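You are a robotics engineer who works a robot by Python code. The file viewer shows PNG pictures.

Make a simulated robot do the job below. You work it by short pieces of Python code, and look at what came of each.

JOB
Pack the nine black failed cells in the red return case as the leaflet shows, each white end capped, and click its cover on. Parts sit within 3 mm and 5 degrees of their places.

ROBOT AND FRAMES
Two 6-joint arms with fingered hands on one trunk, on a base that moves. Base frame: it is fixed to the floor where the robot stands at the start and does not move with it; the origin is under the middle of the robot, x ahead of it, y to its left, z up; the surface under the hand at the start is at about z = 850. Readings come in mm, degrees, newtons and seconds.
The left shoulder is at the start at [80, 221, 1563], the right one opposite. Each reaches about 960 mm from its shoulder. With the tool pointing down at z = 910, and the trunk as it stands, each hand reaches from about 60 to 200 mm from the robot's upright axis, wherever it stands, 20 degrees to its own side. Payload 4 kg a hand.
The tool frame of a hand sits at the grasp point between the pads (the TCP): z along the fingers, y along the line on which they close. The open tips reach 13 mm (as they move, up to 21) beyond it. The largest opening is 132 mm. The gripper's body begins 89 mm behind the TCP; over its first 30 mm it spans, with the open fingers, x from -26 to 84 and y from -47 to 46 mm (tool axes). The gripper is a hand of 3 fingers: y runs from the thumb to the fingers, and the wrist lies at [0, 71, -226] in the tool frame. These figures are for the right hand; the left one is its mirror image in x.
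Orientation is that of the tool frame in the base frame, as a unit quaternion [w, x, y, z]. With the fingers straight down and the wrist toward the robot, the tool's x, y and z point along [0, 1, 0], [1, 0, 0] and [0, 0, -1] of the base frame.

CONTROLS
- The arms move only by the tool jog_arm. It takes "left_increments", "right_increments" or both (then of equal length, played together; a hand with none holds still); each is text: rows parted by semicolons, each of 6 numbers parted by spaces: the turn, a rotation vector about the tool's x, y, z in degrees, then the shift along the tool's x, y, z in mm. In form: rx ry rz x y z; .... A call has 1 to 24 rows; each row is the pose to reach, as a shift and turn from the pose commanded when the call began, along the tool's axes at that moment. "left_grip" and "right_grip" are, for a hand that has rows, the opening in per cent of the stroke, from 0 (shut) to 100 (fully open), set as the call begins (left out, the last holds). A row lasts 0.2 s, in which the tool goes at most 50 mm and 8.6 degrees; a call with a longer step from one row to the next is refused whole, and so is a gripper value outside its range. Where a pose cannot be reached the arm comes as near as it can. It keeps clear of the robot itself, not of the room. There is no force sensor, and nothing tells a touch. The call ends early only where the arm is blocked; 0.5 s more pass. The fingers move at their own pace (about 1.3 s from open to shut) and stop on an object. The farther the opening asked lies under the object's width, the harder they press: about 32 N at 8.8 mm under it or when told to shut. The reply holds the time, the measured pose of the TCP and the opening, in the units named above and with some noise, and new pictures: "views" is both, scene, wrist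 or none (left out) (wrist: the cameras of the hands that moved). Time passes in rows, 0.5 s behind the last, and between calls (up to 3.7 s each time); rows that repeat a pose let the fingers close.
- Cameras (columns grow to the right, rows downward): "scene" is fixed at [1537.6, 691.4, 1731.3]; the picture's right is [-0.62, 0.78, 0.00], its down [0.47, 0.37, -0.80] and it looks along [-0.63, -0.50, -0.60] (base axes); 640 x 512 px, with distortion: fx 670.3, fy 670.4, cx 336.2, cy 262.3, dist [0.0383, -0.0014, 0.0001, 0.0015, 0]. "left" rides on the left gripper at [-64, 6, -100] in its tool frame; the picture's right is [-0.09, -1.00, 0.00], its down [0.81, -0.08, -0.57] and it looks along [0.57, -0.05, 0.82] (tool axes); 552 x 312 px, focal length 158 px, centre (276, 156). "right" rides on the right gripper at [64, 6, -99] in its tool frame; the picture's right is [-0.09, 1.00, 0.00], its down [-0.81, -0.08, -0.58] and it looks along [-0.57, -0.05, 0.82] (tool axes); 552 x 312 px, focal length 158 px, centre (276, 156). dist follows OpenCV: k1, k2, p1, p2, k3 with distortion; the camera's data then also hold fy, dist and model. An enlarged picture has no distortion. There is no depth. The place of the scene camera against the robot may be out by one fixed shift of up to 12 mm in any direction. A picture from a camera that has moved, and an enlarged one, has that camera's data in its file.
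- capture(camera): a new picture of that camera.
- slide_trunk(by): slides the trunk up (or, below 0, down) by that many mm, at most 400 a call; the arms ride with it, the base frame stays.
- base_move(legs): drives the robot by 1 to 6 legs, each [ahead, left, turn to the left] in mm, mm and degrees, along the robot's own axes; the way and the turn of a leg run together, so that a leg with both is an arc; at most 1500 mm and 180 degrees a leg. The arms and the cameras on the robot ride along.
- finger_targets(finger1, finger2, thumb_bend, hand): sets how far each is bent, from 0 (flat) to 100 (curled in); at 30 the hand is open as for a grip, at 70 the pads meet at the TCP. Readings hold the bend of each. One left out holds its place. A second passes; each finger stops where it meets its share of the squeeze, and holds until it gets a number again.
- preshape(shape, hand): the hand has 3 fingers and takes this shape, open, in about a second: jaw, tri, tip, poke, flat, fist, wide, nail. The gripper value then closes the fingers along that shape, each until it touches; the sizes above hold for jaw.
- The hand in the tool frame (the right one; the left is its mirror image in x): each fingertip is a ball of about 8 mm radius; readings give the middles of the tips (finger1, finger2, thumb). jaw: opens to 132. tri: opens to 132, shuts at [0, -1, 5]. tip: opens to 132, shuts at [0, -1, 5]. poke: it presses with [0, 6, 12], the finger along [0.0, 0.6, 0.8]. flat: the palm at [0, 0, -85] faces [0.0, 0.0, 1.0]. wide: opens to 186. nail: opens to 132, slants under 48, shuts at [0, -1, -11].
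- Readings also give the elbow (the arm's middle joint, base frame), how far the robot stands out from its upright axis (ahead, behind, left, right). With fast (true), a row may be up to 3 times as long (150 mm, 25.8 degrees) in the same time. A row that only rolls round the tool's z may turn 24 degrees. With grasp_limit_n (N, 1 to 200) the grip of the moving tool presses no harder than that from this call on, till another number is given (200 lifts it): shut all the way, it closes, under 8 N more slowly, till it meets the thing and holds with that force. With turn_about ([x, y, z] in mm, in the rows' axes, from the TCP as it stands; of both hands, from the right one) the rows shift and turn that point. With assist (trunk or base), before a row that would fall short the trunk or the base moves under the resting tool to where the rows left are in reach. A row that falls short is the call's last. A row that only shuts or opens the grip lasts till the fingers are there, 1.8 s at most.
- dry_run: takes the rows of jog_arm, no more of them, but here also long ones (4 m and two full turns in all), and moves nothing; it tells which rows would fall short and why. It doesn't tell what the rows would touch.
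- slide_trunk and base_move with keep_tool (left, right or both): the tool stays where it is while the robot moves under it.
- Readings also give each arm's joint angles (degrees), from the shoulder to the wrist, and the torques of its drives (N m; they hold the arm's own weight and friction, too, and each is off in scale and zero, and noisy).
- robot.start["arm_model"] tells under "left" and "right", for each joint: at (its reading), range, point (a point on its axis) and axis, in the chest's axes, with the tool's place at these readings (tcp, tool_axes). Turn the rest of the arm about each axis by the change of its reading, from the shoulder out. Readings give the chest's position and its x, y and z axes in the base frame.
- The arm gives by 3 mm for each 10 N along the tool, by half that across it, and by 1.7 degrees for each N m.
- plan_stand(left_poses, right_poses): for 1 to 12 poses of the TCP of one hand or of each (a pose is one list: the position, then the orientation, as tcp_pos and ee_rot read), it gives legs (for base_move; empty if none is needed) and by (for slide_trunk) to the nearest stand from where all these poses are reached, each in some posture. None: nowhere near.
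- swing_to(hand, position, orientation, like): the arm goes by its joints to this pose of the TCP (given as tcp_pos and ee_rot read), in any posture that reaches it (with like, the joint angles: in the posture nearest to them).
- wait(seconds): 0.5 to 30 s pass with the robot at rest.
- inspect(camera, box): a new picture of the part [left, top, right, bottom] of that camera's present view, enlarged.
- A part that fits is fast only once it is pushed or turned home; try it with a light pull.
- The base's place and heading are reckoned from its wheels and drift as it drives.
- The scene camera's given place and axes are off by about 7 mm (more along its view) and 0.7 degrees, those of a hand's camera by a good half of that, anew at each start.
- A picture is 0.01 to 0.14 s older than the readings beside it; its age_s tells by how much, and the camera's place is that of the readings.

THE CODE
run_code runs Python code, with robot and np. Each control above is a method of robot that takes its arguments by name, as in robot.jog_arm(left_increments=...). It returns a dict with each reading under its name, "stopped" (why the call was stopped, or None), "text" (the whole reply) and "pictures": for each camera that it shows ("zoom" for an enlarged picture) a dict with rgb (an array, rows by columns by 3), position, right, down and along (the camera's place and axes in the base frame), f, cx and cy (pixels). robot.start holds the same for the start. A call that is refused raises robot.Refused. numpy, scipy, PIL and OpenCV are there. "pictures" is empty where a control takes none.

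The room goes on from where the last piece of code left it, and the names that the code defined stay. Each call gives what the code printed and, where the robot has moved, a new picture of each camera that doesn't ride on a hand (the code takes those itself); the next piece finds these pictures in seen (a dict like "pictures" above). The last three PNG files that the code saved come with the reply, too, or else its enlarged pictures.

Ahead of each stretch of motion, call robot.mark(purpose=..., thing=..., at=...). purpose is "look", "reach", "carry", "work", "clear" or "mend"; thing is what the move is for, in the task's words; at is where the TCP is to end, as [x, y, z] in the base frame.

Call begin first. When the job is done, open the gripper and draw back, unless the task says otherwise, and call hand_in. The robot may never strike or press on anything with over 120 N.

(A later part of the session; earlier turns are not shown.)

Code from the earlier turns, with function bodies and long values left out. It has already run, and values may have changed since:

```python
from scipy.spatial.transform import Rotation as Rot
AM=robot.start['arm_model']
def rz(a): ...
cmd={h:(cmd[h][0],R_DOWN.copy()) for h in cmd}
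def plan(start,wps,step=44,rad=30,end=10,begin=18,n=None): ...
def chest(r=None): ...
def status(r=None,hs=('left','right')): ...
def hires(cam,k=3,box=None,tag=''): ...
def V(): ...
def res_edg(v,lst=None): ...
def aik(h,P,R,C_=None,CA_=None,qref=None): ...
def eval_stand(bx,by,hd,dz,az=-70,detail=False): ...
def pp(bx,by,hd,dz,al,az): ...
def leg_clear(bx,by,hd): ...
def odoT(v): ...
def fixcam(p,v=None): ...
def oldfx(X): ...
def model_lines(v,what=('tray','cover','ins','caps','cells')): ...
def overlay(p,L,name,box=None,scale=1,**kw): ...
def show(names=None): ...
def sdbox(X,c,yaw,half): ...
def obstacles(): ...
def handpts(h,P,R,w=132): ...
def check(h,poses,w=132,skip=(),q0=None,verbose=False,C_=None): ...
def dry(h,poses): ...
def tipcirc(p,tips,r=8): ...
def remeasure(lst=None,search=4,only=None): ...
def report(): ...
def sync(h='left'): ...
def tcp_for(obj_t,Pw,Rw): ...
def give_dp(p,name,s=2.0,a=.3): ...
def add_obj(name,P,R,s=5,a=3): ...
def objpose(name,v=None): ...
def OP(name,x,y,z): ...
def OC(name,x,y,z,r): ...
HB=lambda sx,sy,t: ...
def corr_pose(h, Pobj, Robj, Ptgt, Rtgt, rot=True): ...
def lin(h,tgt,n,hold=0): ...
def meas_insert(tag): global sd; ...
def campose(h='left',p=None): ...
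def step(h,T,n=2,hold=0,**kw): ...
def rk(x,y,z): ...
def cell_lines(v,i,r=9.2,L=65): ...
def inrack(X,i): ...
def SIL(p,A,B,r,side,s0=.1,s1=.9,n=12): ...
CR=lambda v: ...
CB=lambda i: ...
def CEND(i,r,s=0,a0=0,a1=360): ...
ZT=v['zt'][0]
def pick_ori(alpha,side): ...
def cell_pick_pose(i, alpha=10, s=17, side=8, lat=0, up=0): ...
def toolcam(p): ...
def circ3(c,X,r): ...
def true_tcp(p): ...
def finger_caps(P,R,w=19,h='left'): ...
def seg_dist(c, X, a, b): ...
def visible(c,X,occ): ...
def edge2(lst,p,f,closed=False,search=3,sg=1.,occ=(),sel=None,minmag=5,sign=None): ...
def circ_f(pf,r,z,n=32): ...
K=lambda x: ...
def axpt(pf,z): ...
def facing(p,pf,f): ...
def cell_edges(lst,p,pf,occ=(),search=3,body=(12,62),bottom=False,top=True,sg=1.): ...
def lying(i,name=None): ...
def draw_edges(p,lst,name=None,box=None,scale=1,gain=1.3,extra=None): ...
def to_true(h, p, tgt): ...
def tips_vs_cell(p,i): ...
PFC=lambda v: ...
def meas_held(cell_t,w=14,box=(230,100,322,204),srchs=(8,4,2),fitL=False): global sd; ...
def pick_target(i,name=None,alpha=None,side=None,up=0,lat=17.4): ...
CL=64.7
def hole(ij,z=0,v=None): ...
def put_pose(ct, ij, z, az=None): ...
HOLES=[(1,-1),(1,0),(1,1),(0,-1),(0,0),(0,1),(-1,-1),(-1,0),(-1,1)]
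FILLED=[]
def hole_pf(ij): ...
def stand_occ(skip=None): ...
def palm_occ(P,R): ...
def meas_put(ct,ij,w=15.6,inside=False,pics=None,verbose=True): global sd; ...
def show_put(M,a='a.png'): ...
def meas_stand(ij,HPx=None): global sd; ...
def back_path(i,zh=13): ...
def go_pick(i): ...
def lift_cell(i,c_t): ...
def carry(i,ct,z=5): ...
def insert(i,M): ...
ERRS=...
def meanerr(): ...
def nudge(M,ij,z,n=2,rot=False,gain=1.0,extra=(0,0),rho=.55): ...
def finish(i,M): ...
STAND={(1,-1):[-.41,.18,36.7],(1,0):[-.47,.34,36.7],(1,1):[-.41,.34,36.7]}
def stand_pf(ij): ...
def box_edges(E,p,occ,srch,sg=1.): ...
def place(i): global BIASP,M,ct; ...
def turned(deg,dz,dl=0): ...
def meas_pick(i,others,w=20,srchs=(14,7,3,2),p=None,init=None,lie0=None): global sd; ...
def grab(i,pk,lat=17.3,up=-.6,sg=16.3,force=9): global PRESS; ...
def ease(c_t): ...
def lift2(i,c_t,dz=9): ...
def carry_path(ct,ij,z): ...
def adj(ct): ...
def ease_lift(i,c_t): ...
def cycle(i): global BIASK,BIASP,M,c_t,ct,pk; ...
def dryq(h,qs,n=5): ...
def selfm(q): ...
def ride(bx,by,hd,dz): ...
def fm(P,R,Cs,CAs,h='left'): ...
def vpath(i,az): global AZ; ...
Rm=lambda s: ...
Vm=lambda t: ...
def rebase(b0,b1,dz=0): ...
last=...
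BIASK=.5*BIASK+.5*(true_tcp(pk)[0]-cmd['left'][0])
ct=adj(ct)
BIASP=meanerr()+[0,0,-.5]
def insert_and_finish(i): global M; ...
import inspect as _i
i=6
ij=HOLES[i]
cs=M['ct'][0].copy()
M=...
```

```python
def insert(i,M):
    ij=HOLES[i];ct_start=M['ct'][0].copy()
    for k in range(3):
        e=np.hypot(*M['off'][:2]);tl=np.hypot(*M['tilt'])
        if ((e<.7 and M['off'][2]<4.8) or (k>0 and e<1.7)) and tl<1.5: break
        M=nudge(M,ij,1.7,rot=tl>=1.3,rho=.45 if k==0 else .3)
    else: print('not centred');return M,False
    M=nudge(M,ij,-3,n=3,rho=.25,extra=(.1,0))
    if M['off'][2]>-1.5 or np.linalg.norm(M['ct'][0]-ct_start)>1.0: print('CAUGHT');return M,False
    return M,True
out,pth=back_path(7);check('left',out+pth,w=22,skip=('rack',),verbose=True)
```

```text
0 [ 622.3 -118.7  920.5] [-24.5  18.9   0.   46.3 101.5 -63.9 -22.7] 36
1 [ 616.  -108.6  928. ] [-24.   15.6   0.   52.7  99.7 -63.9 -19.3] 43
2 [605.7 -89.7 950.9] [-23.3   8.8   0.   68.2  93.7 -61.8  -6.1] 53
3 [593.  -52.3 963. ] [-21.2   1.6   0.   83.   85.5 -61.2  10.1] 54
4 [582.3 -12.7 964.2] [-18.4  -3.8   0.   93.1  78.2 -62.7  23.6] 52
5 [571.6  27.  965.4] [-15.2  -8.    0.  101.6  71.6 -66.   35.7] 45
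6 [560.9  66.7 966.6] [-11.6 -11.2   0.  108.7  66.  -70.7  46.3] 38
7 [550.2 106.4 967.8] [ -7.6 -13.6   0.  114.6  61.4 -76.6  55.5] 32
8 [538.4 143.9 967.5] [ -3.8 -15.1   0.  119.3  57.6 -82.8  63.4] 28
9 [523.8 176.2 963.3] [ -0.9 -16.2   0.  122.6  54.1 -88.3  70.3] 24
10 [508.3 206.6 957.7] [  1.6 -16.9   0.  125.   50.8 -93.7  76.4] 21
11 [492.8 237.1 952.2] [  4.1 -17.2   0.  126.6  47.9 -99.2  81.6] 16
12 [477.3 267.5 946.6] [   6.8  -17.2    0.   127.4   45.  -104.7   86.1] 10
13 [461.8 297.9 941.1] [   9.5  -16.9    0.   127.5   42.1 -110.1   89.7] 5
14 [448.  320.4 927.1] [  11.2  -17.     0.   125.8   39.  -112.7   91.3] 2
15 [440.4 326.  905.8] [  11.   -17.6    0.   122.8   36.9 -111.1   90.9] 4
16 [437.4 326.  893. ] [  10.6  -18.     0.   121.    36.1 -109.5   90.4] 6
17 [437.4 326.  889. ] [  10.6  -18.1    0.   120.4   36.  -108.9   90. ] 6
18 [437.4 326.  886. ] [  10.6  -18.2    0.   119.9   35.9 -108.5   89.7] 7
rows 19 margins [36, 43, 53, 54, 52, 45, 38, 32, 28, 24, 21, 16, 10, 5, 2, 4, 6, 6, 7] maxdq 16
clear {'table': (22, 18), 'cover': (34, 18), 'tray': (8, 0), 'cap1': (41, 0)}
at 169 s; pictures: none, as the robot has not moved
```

```python
AZ=-58
cycle(7)
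```

```text
rows 19 margins [36, 43, 53, 54, 52, 45, 38, 32, 28, 24, 21, 16, 10, 5, 2, 4, 6, 6, 7] maxdq 16
clear {'table': (22, 18), 'cover': (34, 18), 'tray': (8, 0), 'cap1': (41, 0)}
every row is in reach
None 19.0
dp [-0.04, -1.0, -0.2] lie [0.01, 0.26, 0.96] [[-0.03, -0.02, -0.06]] res 0.43 n 147 true-cmd [-1.7, 0.4, 1.1]
tips [[-4.8, 17.1, 18.9], [-28.7, 17.1, 20.2], [-16.8, -18.7, 17.1]]
closed 16.8 [[-11.7, 14.5, 5.2], [11.8, 14.9, 5.3], [-0.3, -15.9, 3.4]]
dp [-0.02, -1.62, 0.6] lie [-0.17, -0.22, 0.58] [[-0.1, 0.24, 0.72]] res 0.40 n 117 true-cmd [-2.1, 0.6, 3.1]
tips [[-5.2, 17.6, 2.5], [-29.2, 17.5, 3.8], [-17.3, -18.3, 0.7]]
cell in tool [-17.46, 0.7, 5.39] tilt z -3.10 y 0.68 res 0.38 82 sd [0.11, 0.04, 0.2, 3.91, 0.83, 0.05]
lifted 2.5 16.0 [[-11.7, 14.5, 5.2], [11.8, 14.9, 5.3], [-0.4, -15.3, 2.8]]
cell in tool [-17.41, 0.77, 5.67] tilt z -4.29 y 0.04 res 0.51 89 sd [0.11, 0.04, 0.2, 3.92, 0.85, 0.06]
rows 18 margins [5, 3, 7, 12, 18, 21, 23, 26, 31, 38, 46, 49, 50, 49, 49, 44, 43, 42] maxdq 13
clear {'table': (38, 0), 'cover': (40, 0), 'rack': (14, 0), 'tray': (31, 17)}
every row is in reach
None 15.4
bottom vs hole (f,l,z) [0.05, 1.12, 4.27] tilt [0.27, -0.6] | in tool [-17.34, -0.09, 6.27] -4.29 -0.65 | res 0.43 n 371 box [680.37, -122.29, -34.64] true-cmd [-1.3, 2.3, -1.4]
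bottom vs hole (f,l,z) [0.12, -0.34, 1.7] tilt [0.12, -0.51] | in tool [-17.43, -0.07, 6.08] -4.38 -0.61 | res 0.43 n 374 box [680.33, -122.19, -34.66] true-cmd [-1.9, 1.9, -1.3]
   asked [-0.07, -0.6, -2.76] got [0.07, -1.46, -2.57] None w 15.4
bottom vs hole (f,l,z) [0.44, -0.17, -2.91] tilt [0.29, -0.6] | in tool [-17.44, 0.11, 6.24] -4.22 -0.62 | res 0.46 n 337 box [680.27, -122.32, -34.58] true-cmd [-2.3, 1.1, -1.0]
   asked [-0.01, 0.44, -4.86] got [0.32, 0.16, -4.61] None w 14.3
bottom vs hole (f,l,z) [-0.11, 0.14, -21.73] tilt [0.06, -1.28] | in tool [-17.52, 0.09, 5.96] -4.41 -1.33 | res 0.38 n 337 box [680.26, -122.57, -34.59] true-cmd [-2.7, 1.0, -0.3]
top vs hole [-0.12, 0.7, 36.85] tilt [0.41, -0.51] box [680.3, -122.5, -34.56] res 0.40
at 187 s; pictures: scene, c.png, b.png, a.png
```

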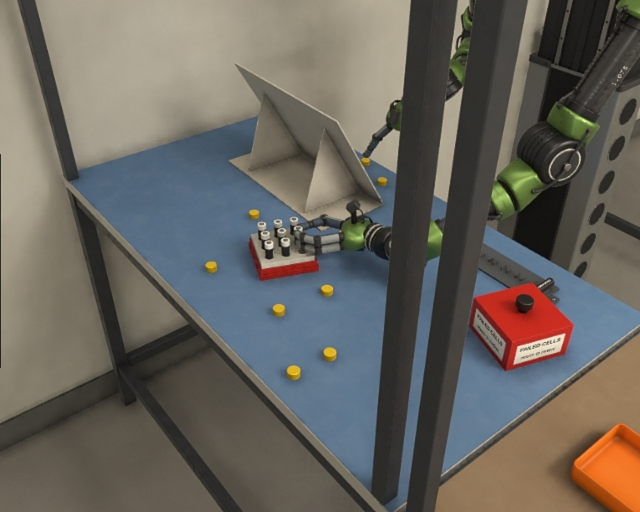

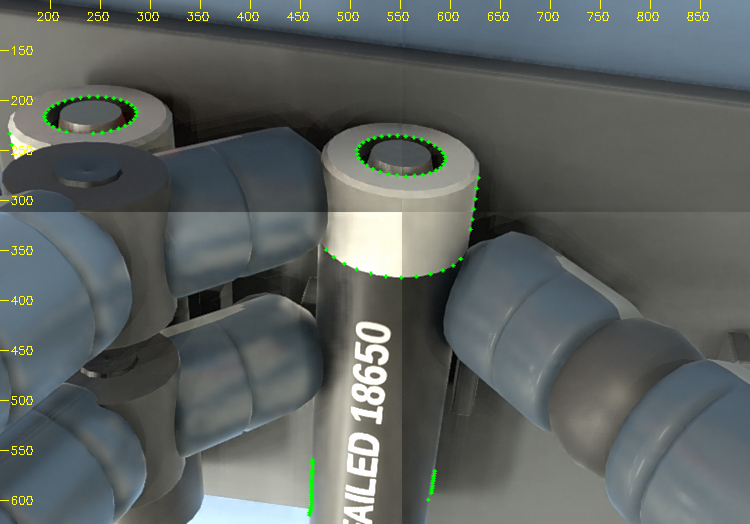

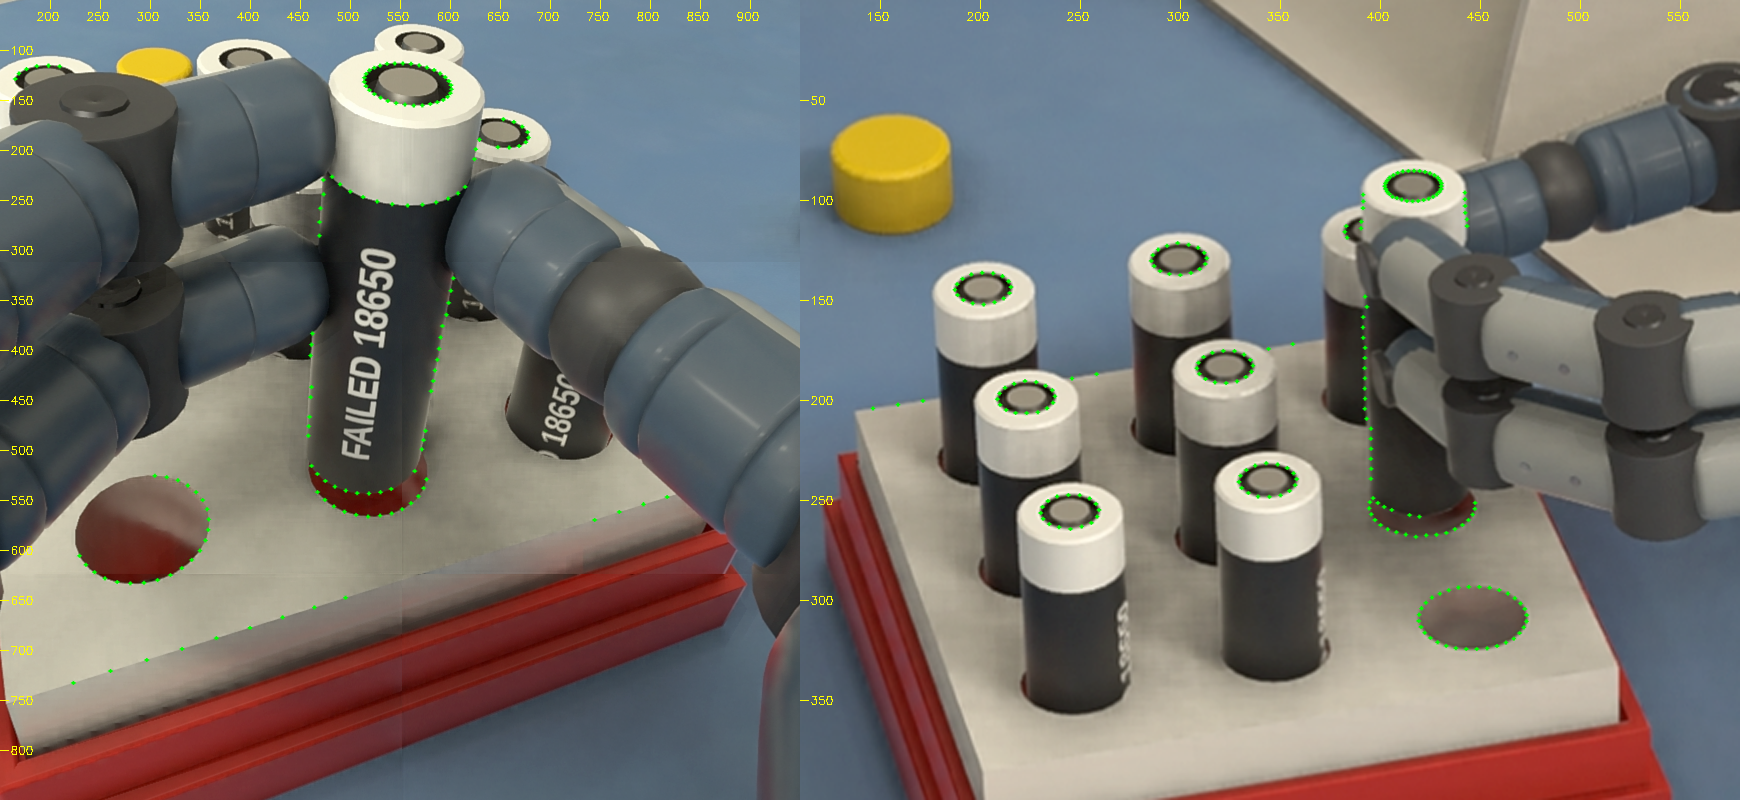

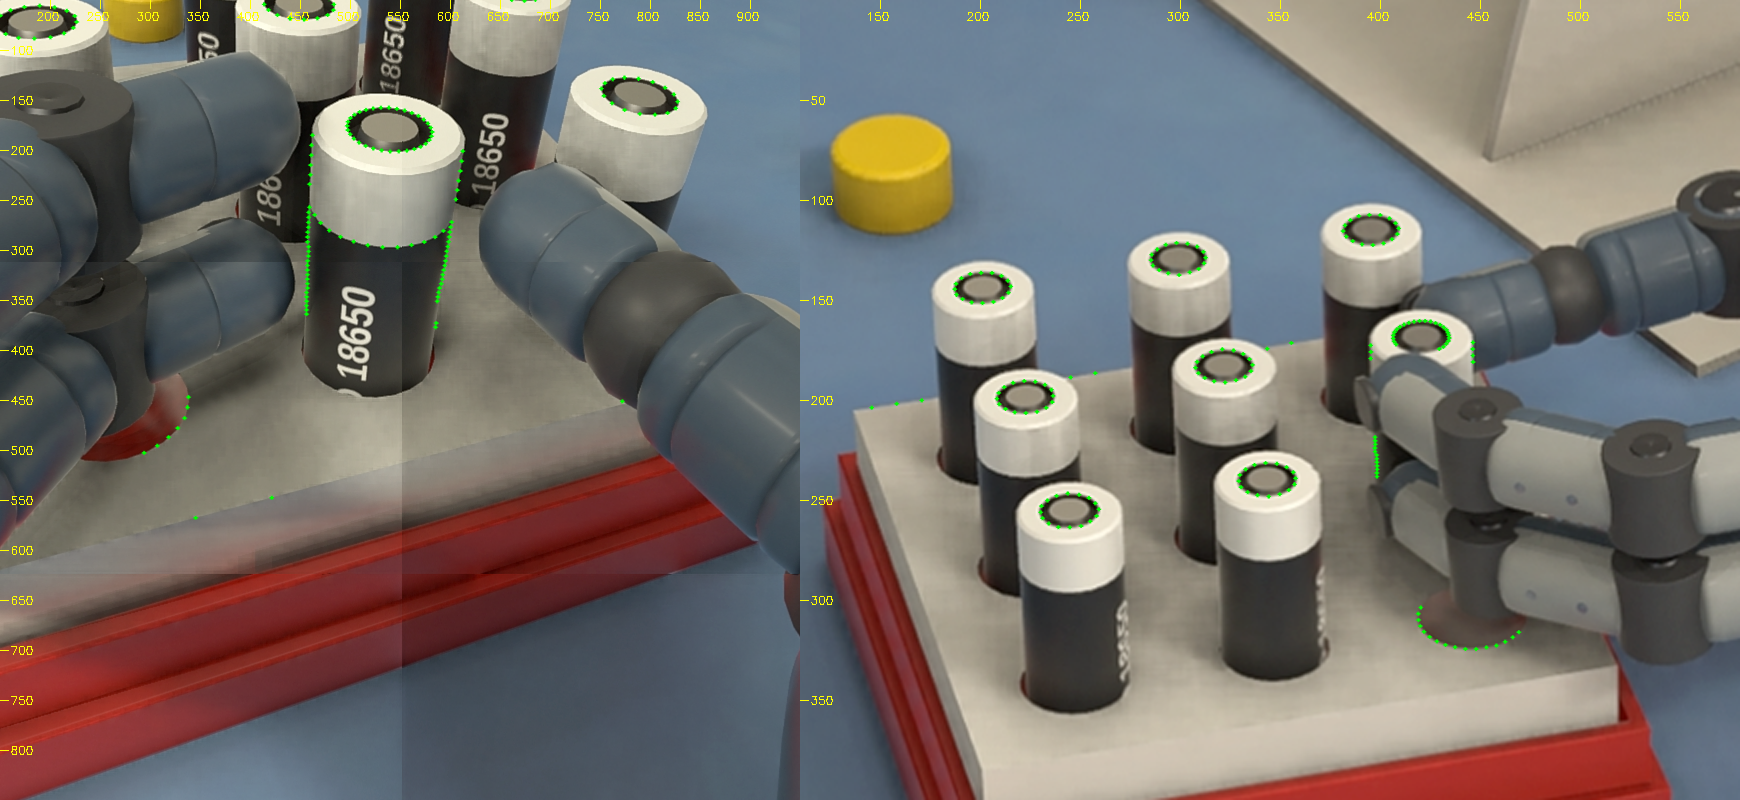

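```python
out,pth=back_path(8);check('left',out+pth,w=22,skip=('rack',),verbose=True)
c,ca=chest()
for dz in (10,20,30):
    print(dz);check('left',out+pth,w=22,skip=('rack',),C_=c+[0,0,dz])
dry('left',out+pth)
```

```text
0 [642.9 -89.  920.9] [-20.   18.5   0.   47.8  97.1 -67.1 -21.8] 38
1 [636.6 -79.  928.4] [-19.4  15.4   0.   53.9  95.6 -67.4 -18.6] 44
2 [626.1 -59.9 951.4] [-18.5   8.8   0.   69.   90.3 -66.2  -5.9] 49
3 [612.7 -22.4 963.4] [-16.    1.8   0.   83.4  83.2 -66.4   9.4] 49
4 [600.9  17.8 964.5] [-12.9  -3.4   0.   93.3  76.9 -68.4  22. ] 47
5 [589.1  57.9 965.6] [ -9.4  -7.5   0.  101.6  71.2 -72.   33.3] 43
6 [577.3  98.  966.8] [ -5.5 -10.5   0.  108.5  66.3 -76.8  43.3] 38
7 [565.5 138.2 967.9] [ -1.2 -12.6   0.  114.2  62.2 -82.7  52. ] 32
8 [552.6 176.2 967.5] [  2.8 -14.    0.  118.7  58.7 -88.8  59.5] 26
9 [537.  208.9 963.2] [  5.8 -15.    0.  121.9  55.3 -94.2  66.1] 21
10 [520.4 239.8 957.6] [  8.5 -15.6   0.  124.2  52.1 -99.3  71.9] 16
11 [503.9 270.7 952. ] [  11.2  -15.8    0.   125.7   49.  -104.6   76.8] 10
12 [487.3 301.6 946.4] [  13.9  -15.7    0.   126.4   45.8 -109.9   81. ] 5
13 [470.8 332.5 940.8] [  16.6  -15.3    0.   126.3   42.5 -115.    84.3] 0
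14 [456.1 355.5 926.9] [  18.4  -15.3    0.   124.6   38.9 -117.4   85.6] -2
15 [448.3 361.3 905.5] [  18.3  -16.1    0.   121.7   36.5 -115.6   85. ] -1
16 [445.3 361.3 892.6] [  18.   -16.5    0.   119.9   35.5 -114.    84.4] 1
17 [445.3 361.3 888.6] [  18.   -16.6    0.   119.3   35.4 -113.4   84. ] 2
18 [445.3 361.3 885.6] [  18.   -16.6    0.   118.8   35.2 -113.    83.7] 2
rows 19 margins [38, 44, 49, 49, 47, 43, 38, 32, 26, 21, 16, 10, 5, 0, -2, -1, 1, 2, 2] maxdq 15
clear {'table': (21, 18), 'cover': (20, 13), 'knob': (58, 18), 'tray': (10, 0), 'cap1': (59, 0)}
10
rows 19 margins [34, 40, 49, 49, 47, 44, 39, 33, 27, 22, 17, 12, 6, 1, -1, 1, 2, 3, 3] maxdq 16
clear {'table': (21, 18), 'cover': (20, 13), 'knob': (58, 18), 'tray': (10, 0), 'cap1': (59, 0)}
20
rows 19 margins [29, 37, 49, 49, 47, 44, 40, 34, 28, 23, 18, 13, 8, 3, 0, 2, 4, 4, 5] maxdq 17
clear {'table': (21, 18), 'cover': (20, 13), 'knob': (58, 18), 'tray': (10, 0), 'cap1': (59, 0)}
30
rows 19 margins [23, 32, 49, 49, 48, 45, 40, 35, 29, 24, 19, 14, 9, 4, 2, 4, 5, 6, 6] maxdq 19
clear {'table': (21, 18), 'cover': (20, 13), 'knob': (58, 18), 'tray': (10, 0), 'cap1': (59, 0)}
left hand would fall short: row 15, 16 (row 15: joint 5 at its end (1 is at the shoulder); short by 26.0 mm and 6.0 degrees; another posture of the arm reaches the last pose; with assist the robot looks for a place from which the rows are in reach)
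at 187 s; pictures: scene
```

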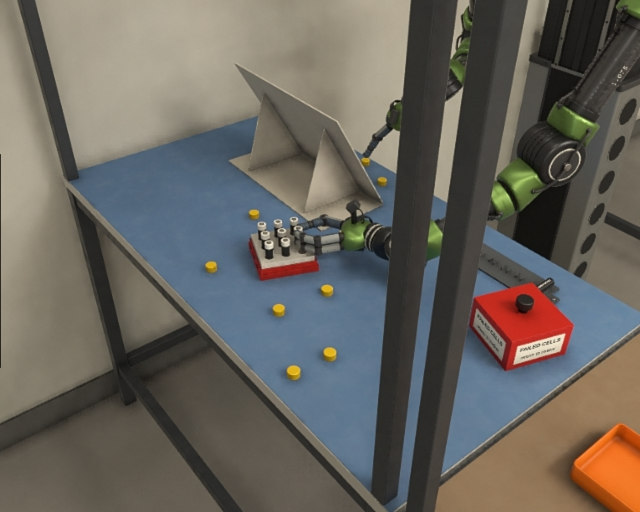

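```python
c,ca=chest();q0=np.array([18,-16.6,0,118.8,35.2,-113,83.7])
for al,sd_ in [(3,5),(3,0),(3,10),(0,5),(6,5),(3,8)]:
    G=pick_target(8,None,alpha=al,side=sd_,up=0,lat=17.6)
    print(al,sd_,[np.round(aik('left',G[0]-BIASK+[0,0,z],G[1],c,ca,qref=q0)[0][[0,1,5]],1).tolist() for z in (0,17,30)])
print(AM['left'] if 'left' in AM else AM)
```

```text
3 5 [[17.9, -16.9, -110.6], [18.0, -16.6, -113.0], [18.0, -16.4, -114.8]]
3 0 [[21.9, -15.8, -113.4], [21.9, -15.6, -115.6], [21.9, -15.4, -117.3]]
3 10 [[13.8, -17.7, -108.2], [13.8, -17.5, -110.7], [13.8, -17.2, -112.7]]
0 5 [[18.8, -18.6, -108.6], [18.8, -18.4, -110.9], [18.8, -18.2, -112.7]]
6 5 [[17.2, -15.1, -112.6], [17.2, -14.9, -115.0], [17.2, -14.6, -116.8]]
3 8 [[15.5, -17.4, -109.2], [15.5, -17.2, -111.6], [15.5, -16.9, -113.5]]
{'at': [8.58, 53.56, 0.0, 15.5, -5.78, -108.53, -8.45], 'range': [[-107.0, 107.0], [-66.0, 124.0], [0.0, 0.0], [2.0, 147.0], [-164.0, 164.0], [-115.0, 115.0], [-172.0, 172.0]], 'point': [[73.5, 220.1, 104.1], [73.9, 220.1, 0.5], [163.6, 233.6, -65.9], [395.2, 268.6, -190.4], [483.2, 281.9, -264.6], [698.3, 314.3, -346.8], [653.6, 314.3, -400.7]], 'axis': [[-0.0039, -0.0005, 1.0], [0.1493, -0.9888, 0.0001], [0.0, 0.0, 0.0], [0.1493, -0.9888, 0.0001], [-0.9249, -0.1396, 0.3536], [0.1133, -0.9891, -0.0941], [0.638, -0.0002, 0.77]], 'slides': [False, False, False, False, False, False, False], 'tcp': [629.0, 314.4, -572.8], 'tool_axes': [[-0.0001, 1.0, 0.0004], [1.0, 0.0001, 0.0062], [0.0062, 0.0004, -1.0]]}
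at 187 s; pictures: none, as the robot has not moved
```

```python
old_back,old_carry=back_path,carry_path
def back_path(i,zh=12):
    P0,R0_=cmd['left'];G=pick_target(i,None,up=0,lat=17.6);H=(G[0]-BIASK+[0,0,zh+4],G[1])
    w=Rot.from_matrix(R0_.T@H[1]).as_rotvec();Rm=lambda s:R0_@Rot.from_rotvec(w*s).as_matrix()
    f=rz(AZ)@[1,0,0];A=P0-f*22+[0,0,14];A2=P0-f*48+[0,0,48];B=H[0]+[-2,-22,34];Mi=(A2+B)/2+[0,15,20]
    out=plan(cmd['left'],[(A,R0_)],step=18,begin=9,end=18)
    pth=plan(out[-1],[(A2,Rm(.04)),(Mi,Rm(.5)),(B,Rm(.92)),(H[0]+[0,0,7],Rm(.99))],rad=30,begin=24,end=8)
    return out,pth+[(H[0]+[0,0,3],H[1]),H]
def carry_path(ct,ij,z,P=None):
    P0,R0_=P or cmd['left'];H=put_pose(ct,ij,z);H=(H[0]-BIASP,H[1])
    w=Rot.from_matrix(R0_.T@H[1]).as_rotvec();Rm=lambda s:R0_@Rot.from_rotvec(w*s).as_matrix()
    A=np.r_[P0[:2]+[-2,-18],ZT+72];B=H[0]+[-6,14,52]
    M=(A+B)/2+[-5,5,30]
    pth=plan((P0,R0_),[(A,Rm(.12)),(M,Rm(.55)),(B,Rm(.99)),(H[0]+[0,0,6],H[1])],rad=36,begin=9,end=7)
    return pth+[(H[0]+[0,0,2.5],H[1]),H]
out,pth=back_path(8);m,cl,q=check('left',out+pth,w=22,skip=('rack',));dry('left',out+pth)
p2_=carry_path(ct,HOLES[8],4,P=pth[-1]);check('left',p2_,w=16,q0=q)
for P,R in p2_[:6]: print(np.round(P+R@(ct[0]-ct[1][:,2]*CL),0),np.round(P+R@ct[0]))
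```

```text
rows 18 margins [38, 44, 49, 49, 48, 44, 37, 31, 27, 24, 18, 13, 7, 3, 2, 1, 2, 2] maxdq 16
clear {'table': (20, 17), 'cover': (28, 14), 'knob': (57, 17), 'tray': (10, 0), 'cap1': (59, 0)}
every row is in reach
rows 17 margins [2, 2, 6, 11, 17, 22, 25, 30, 37, 41, 44, 45, 45, 45, 43, 42, 41] maxdq 13
clear {'table': (32, 0), 'cover': (29, 0), 'rack': (8, 0), 'tray': (31, 16)}
[399. 368. 885.] [462. 353. 890.]
[402. 356. 901.] [463. 338. 912.]
[419. 327. 912.] [477. 307. 931.]
[442. 291. 919.] [497. 269. 945.]
[466. 254. 927.] [516. 232. 960.]
[490. 216. 935.] [535. 194. 975.]
at 187 s; pictures: scene
```

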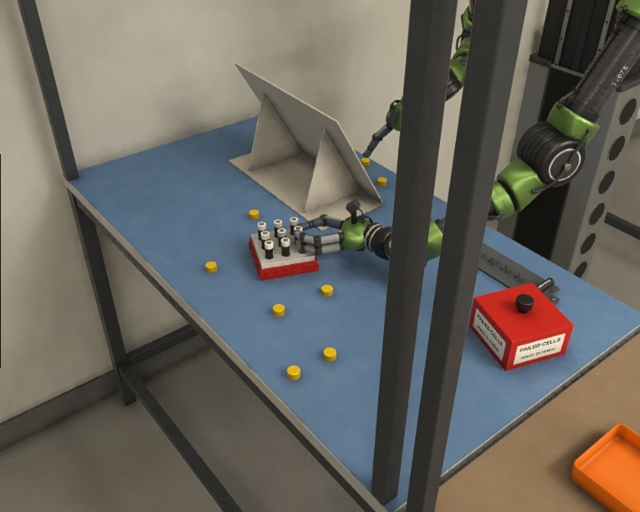

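```python
pk,E=go_pick(8);draw_edges(pk,E,'a.png')
print(np.round(true_tcp(pk)[0]-cmd['left'][0],2),BIASK)
status()
pf=hires('left',3,tag='p8full');overlay(pf,model_lines(V(),['rack','cover']),'b.png')
```

```text
rows 18 margins [38, 44, 49, 49, 48, 44, 37, 31, 27, 24, 18, 13, 7, 3, 2, 1, 2, 2] maxdq 16
clear {'table': (20, 17), 'cover': (28, 14), 'knob': (57, 17), 'tray': (10, 0), 'cap1': (59, 0)}
every row is in reach
None 19.0
dp [-0.8, -0.75, -0.65] lie [0.28, 0.21, 1.43] [] res 0.84 n 110 true-cmd [-2.0, 0.5, -0.5]
tips [[-5.2, 17.3, 15.9], [-29.2, 17.3, 17.2], [-17.2, -18.5, 14.1]]
[-2.   0.5 -0.5] [-1.6  0.5  0.6]
t 192.5 stopped None chest [80.1, 178.9, 1450.8] base [81.2, 179.1, -11.8]
left [443.5 363.1 884.7] err [-1.8  1.8  0.1] [ 0.1  0.1 -0.3] w 19.0 q [18.3, -17.6, 0.0, 119.5, 35.0, -113.0, 83.0]
right [ 300.5 -110.8  929.7] err [-2.4  1.1 -0.2] [-0.1  0.  -0.1] w 132.0 q [-24.6, -40.7, 0.0, 137.0, -44.9, -95.1, -64.8]
at 192 s; pictures: scene, a.png, b.png
```

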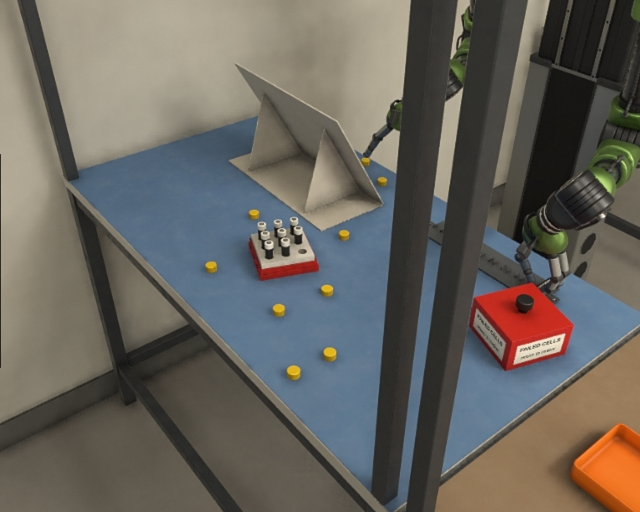

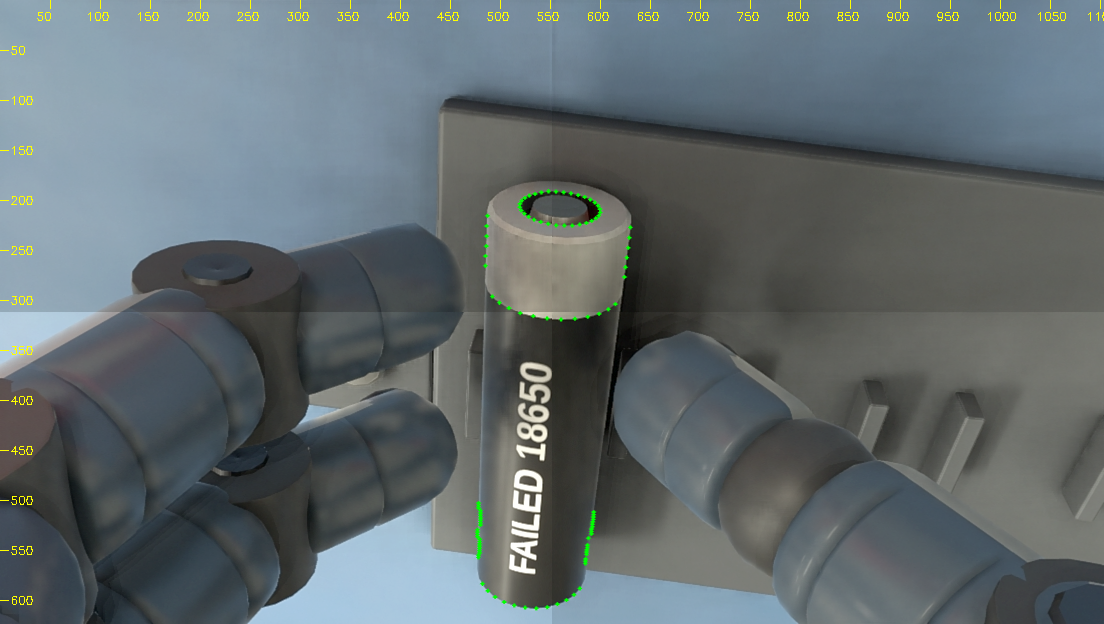

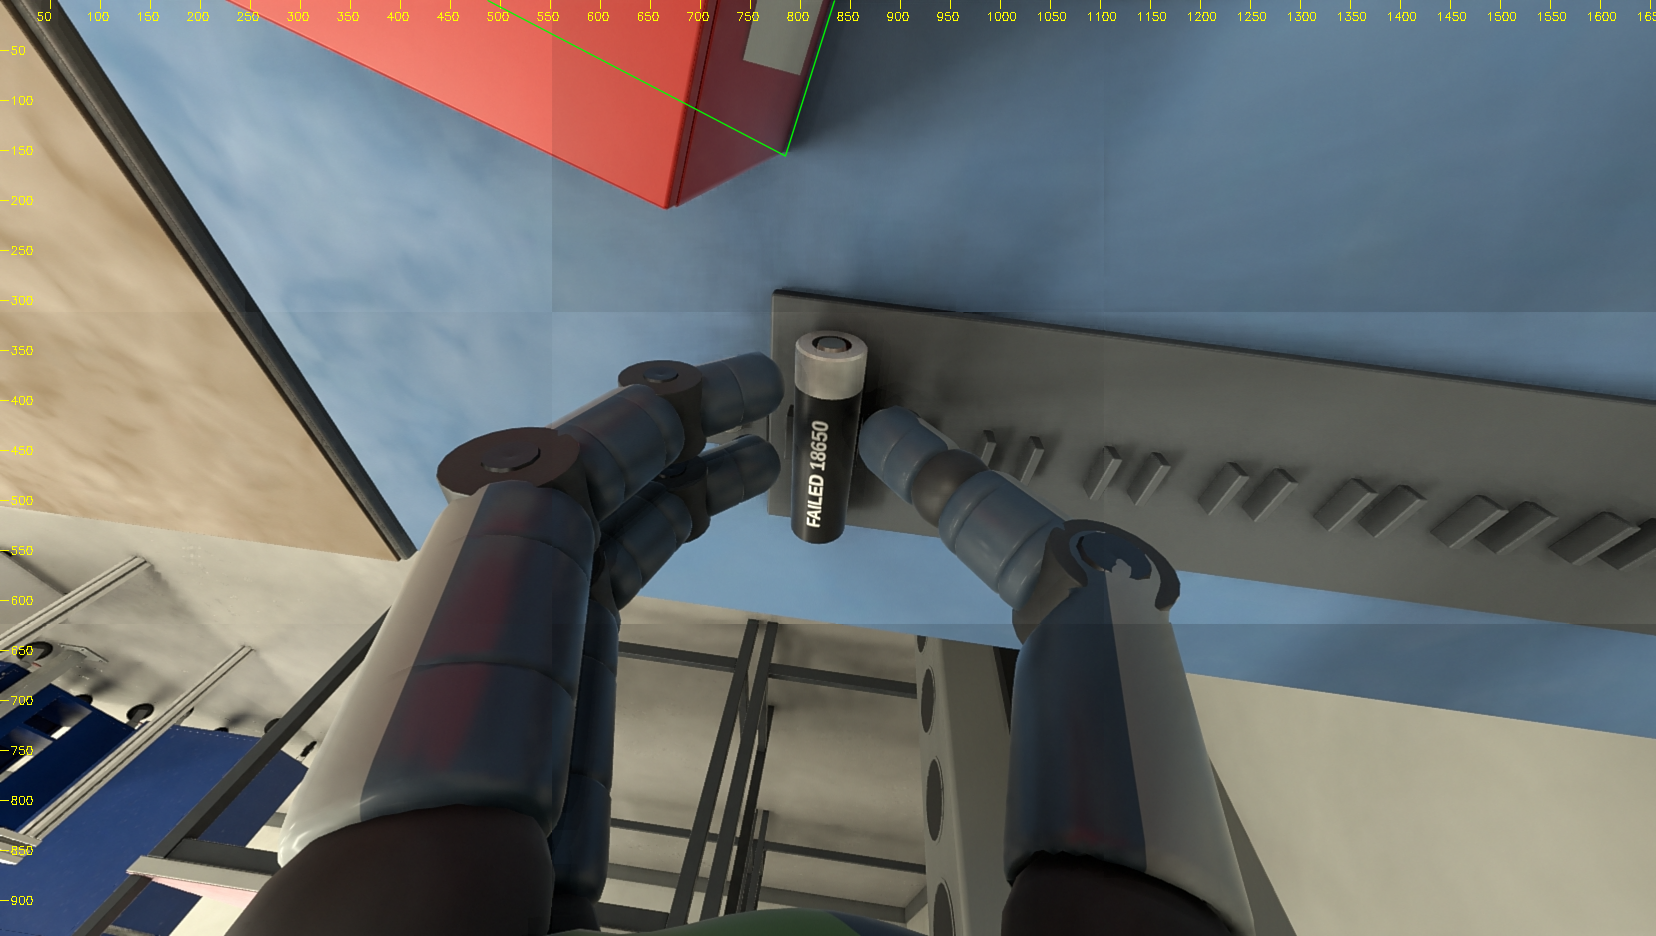

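```python
i=8
BIASK=.6*BIASK+.4*(true_tcp(pk)[0]-cmd['left'][0])
c_t,p2,E=grab(i,pk);draw_edges(p2,E,'c.png',box=(150,100,900,624))
c_t,ph,E=meas_held(c_t)
if c_t[0][2]>6.3: print('HIGH')
else:
    ct,ph,E=ease_lift(i,c_t)
    if last['left_grip_width']<11 or np.std(res_edg(V(),E))>.7 or len(res_edg(V(),E))<50 or ct[0][2]-28*ct[1][2,2]>9.0: print('GRIP?');draw_edges(ph,E,'a.png')
    else: place(i)
```

```text
closed 16.1 [[-11.3, 14.9, 4.8], [12.3, 15.6, 5.0], [-0.6, -16.2, 3.6]]
dp [-0.04, 0.09, 0.08] lie [0.73, 0.5, -2.14] [] res 0.94 n 90 true-cmd [-1.0, 1.7, 2.4]
tips [[-4.8, 18.2, 2.9], [-28.8, 18.2, 4.3], [-16.8, -17.6, 1.1]]
cell in tool [-17.25, 0.04, 5.33] tilt z -3.46 y -2.00 res 0.38 89 sd [0.13, 0.04, 0.26, 2.98, 0.84, 0.05]
lifted 2.2 11.8 [[-12.2, 14.9, 5.7], [12.5, 15.3, 6.3], [0.1, -14.6, 3.6]]
cell in tool [-17.05, 0.03, 5.8] tilt z -5.46 y -1.67 res 0.52 87 sd [0.11, 0.04, 0.21, 3.9, 1.02, 0.1]
rows 17 margins [2, 2, 6, 11, 17, 22, 25, 30, 37, 41, 44, 45, 45, 45, 44, 43, 42] maxdq 13
clear {'table': (32, 0), 'cover': (29, 0), 'rack': (8, 0), 'tray': (31, 16)}
every row is in reach
None 12.5
bottom vs hole (f,l,z) [-0.07, -0.13, 4.6] tilt [0.51, 0.35] | in tool [-16.98, 0.3, 6.05] -5.06 -1.33 | res 0.40 n 380 box [680.29, -122.49, -34.61] true-cmd [-1.8, 1.4, -1.2]
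bottom vs hole (f,l,z) [0.21, -0.76, -2.84] tilt [0.34, -0.42] | in tool [-16.98, 0.13, 6.04] -5.29 -2.08 | res 0.44 n 340 box [680.11, -122.52, -34.4] true-cmd [-3.6, 0.9, -1.0]
   asked [0.46, 0.13, -7.7] got [0.28, -0.63, -7.44] None w 12.6
bottom vs hole (f,l,z) [-0.45, -0.21, -23.59] tilt [-0.2, -0.63] | in tool [-17.1, 0.19, 5.6] -5.71 -2.31 | res 0.32 n 356 box [680.15, -122.49, -34.52] true-cmd [-3.2, 1.7, -1.8]
top vs hole [-0.38, 0.3, 36.78] tilt [0.19, -0.21] box [680.19, -122.51, -34.52] res 0.38
at 205 s; pictures: scene, c.png, b.png, a.png
```

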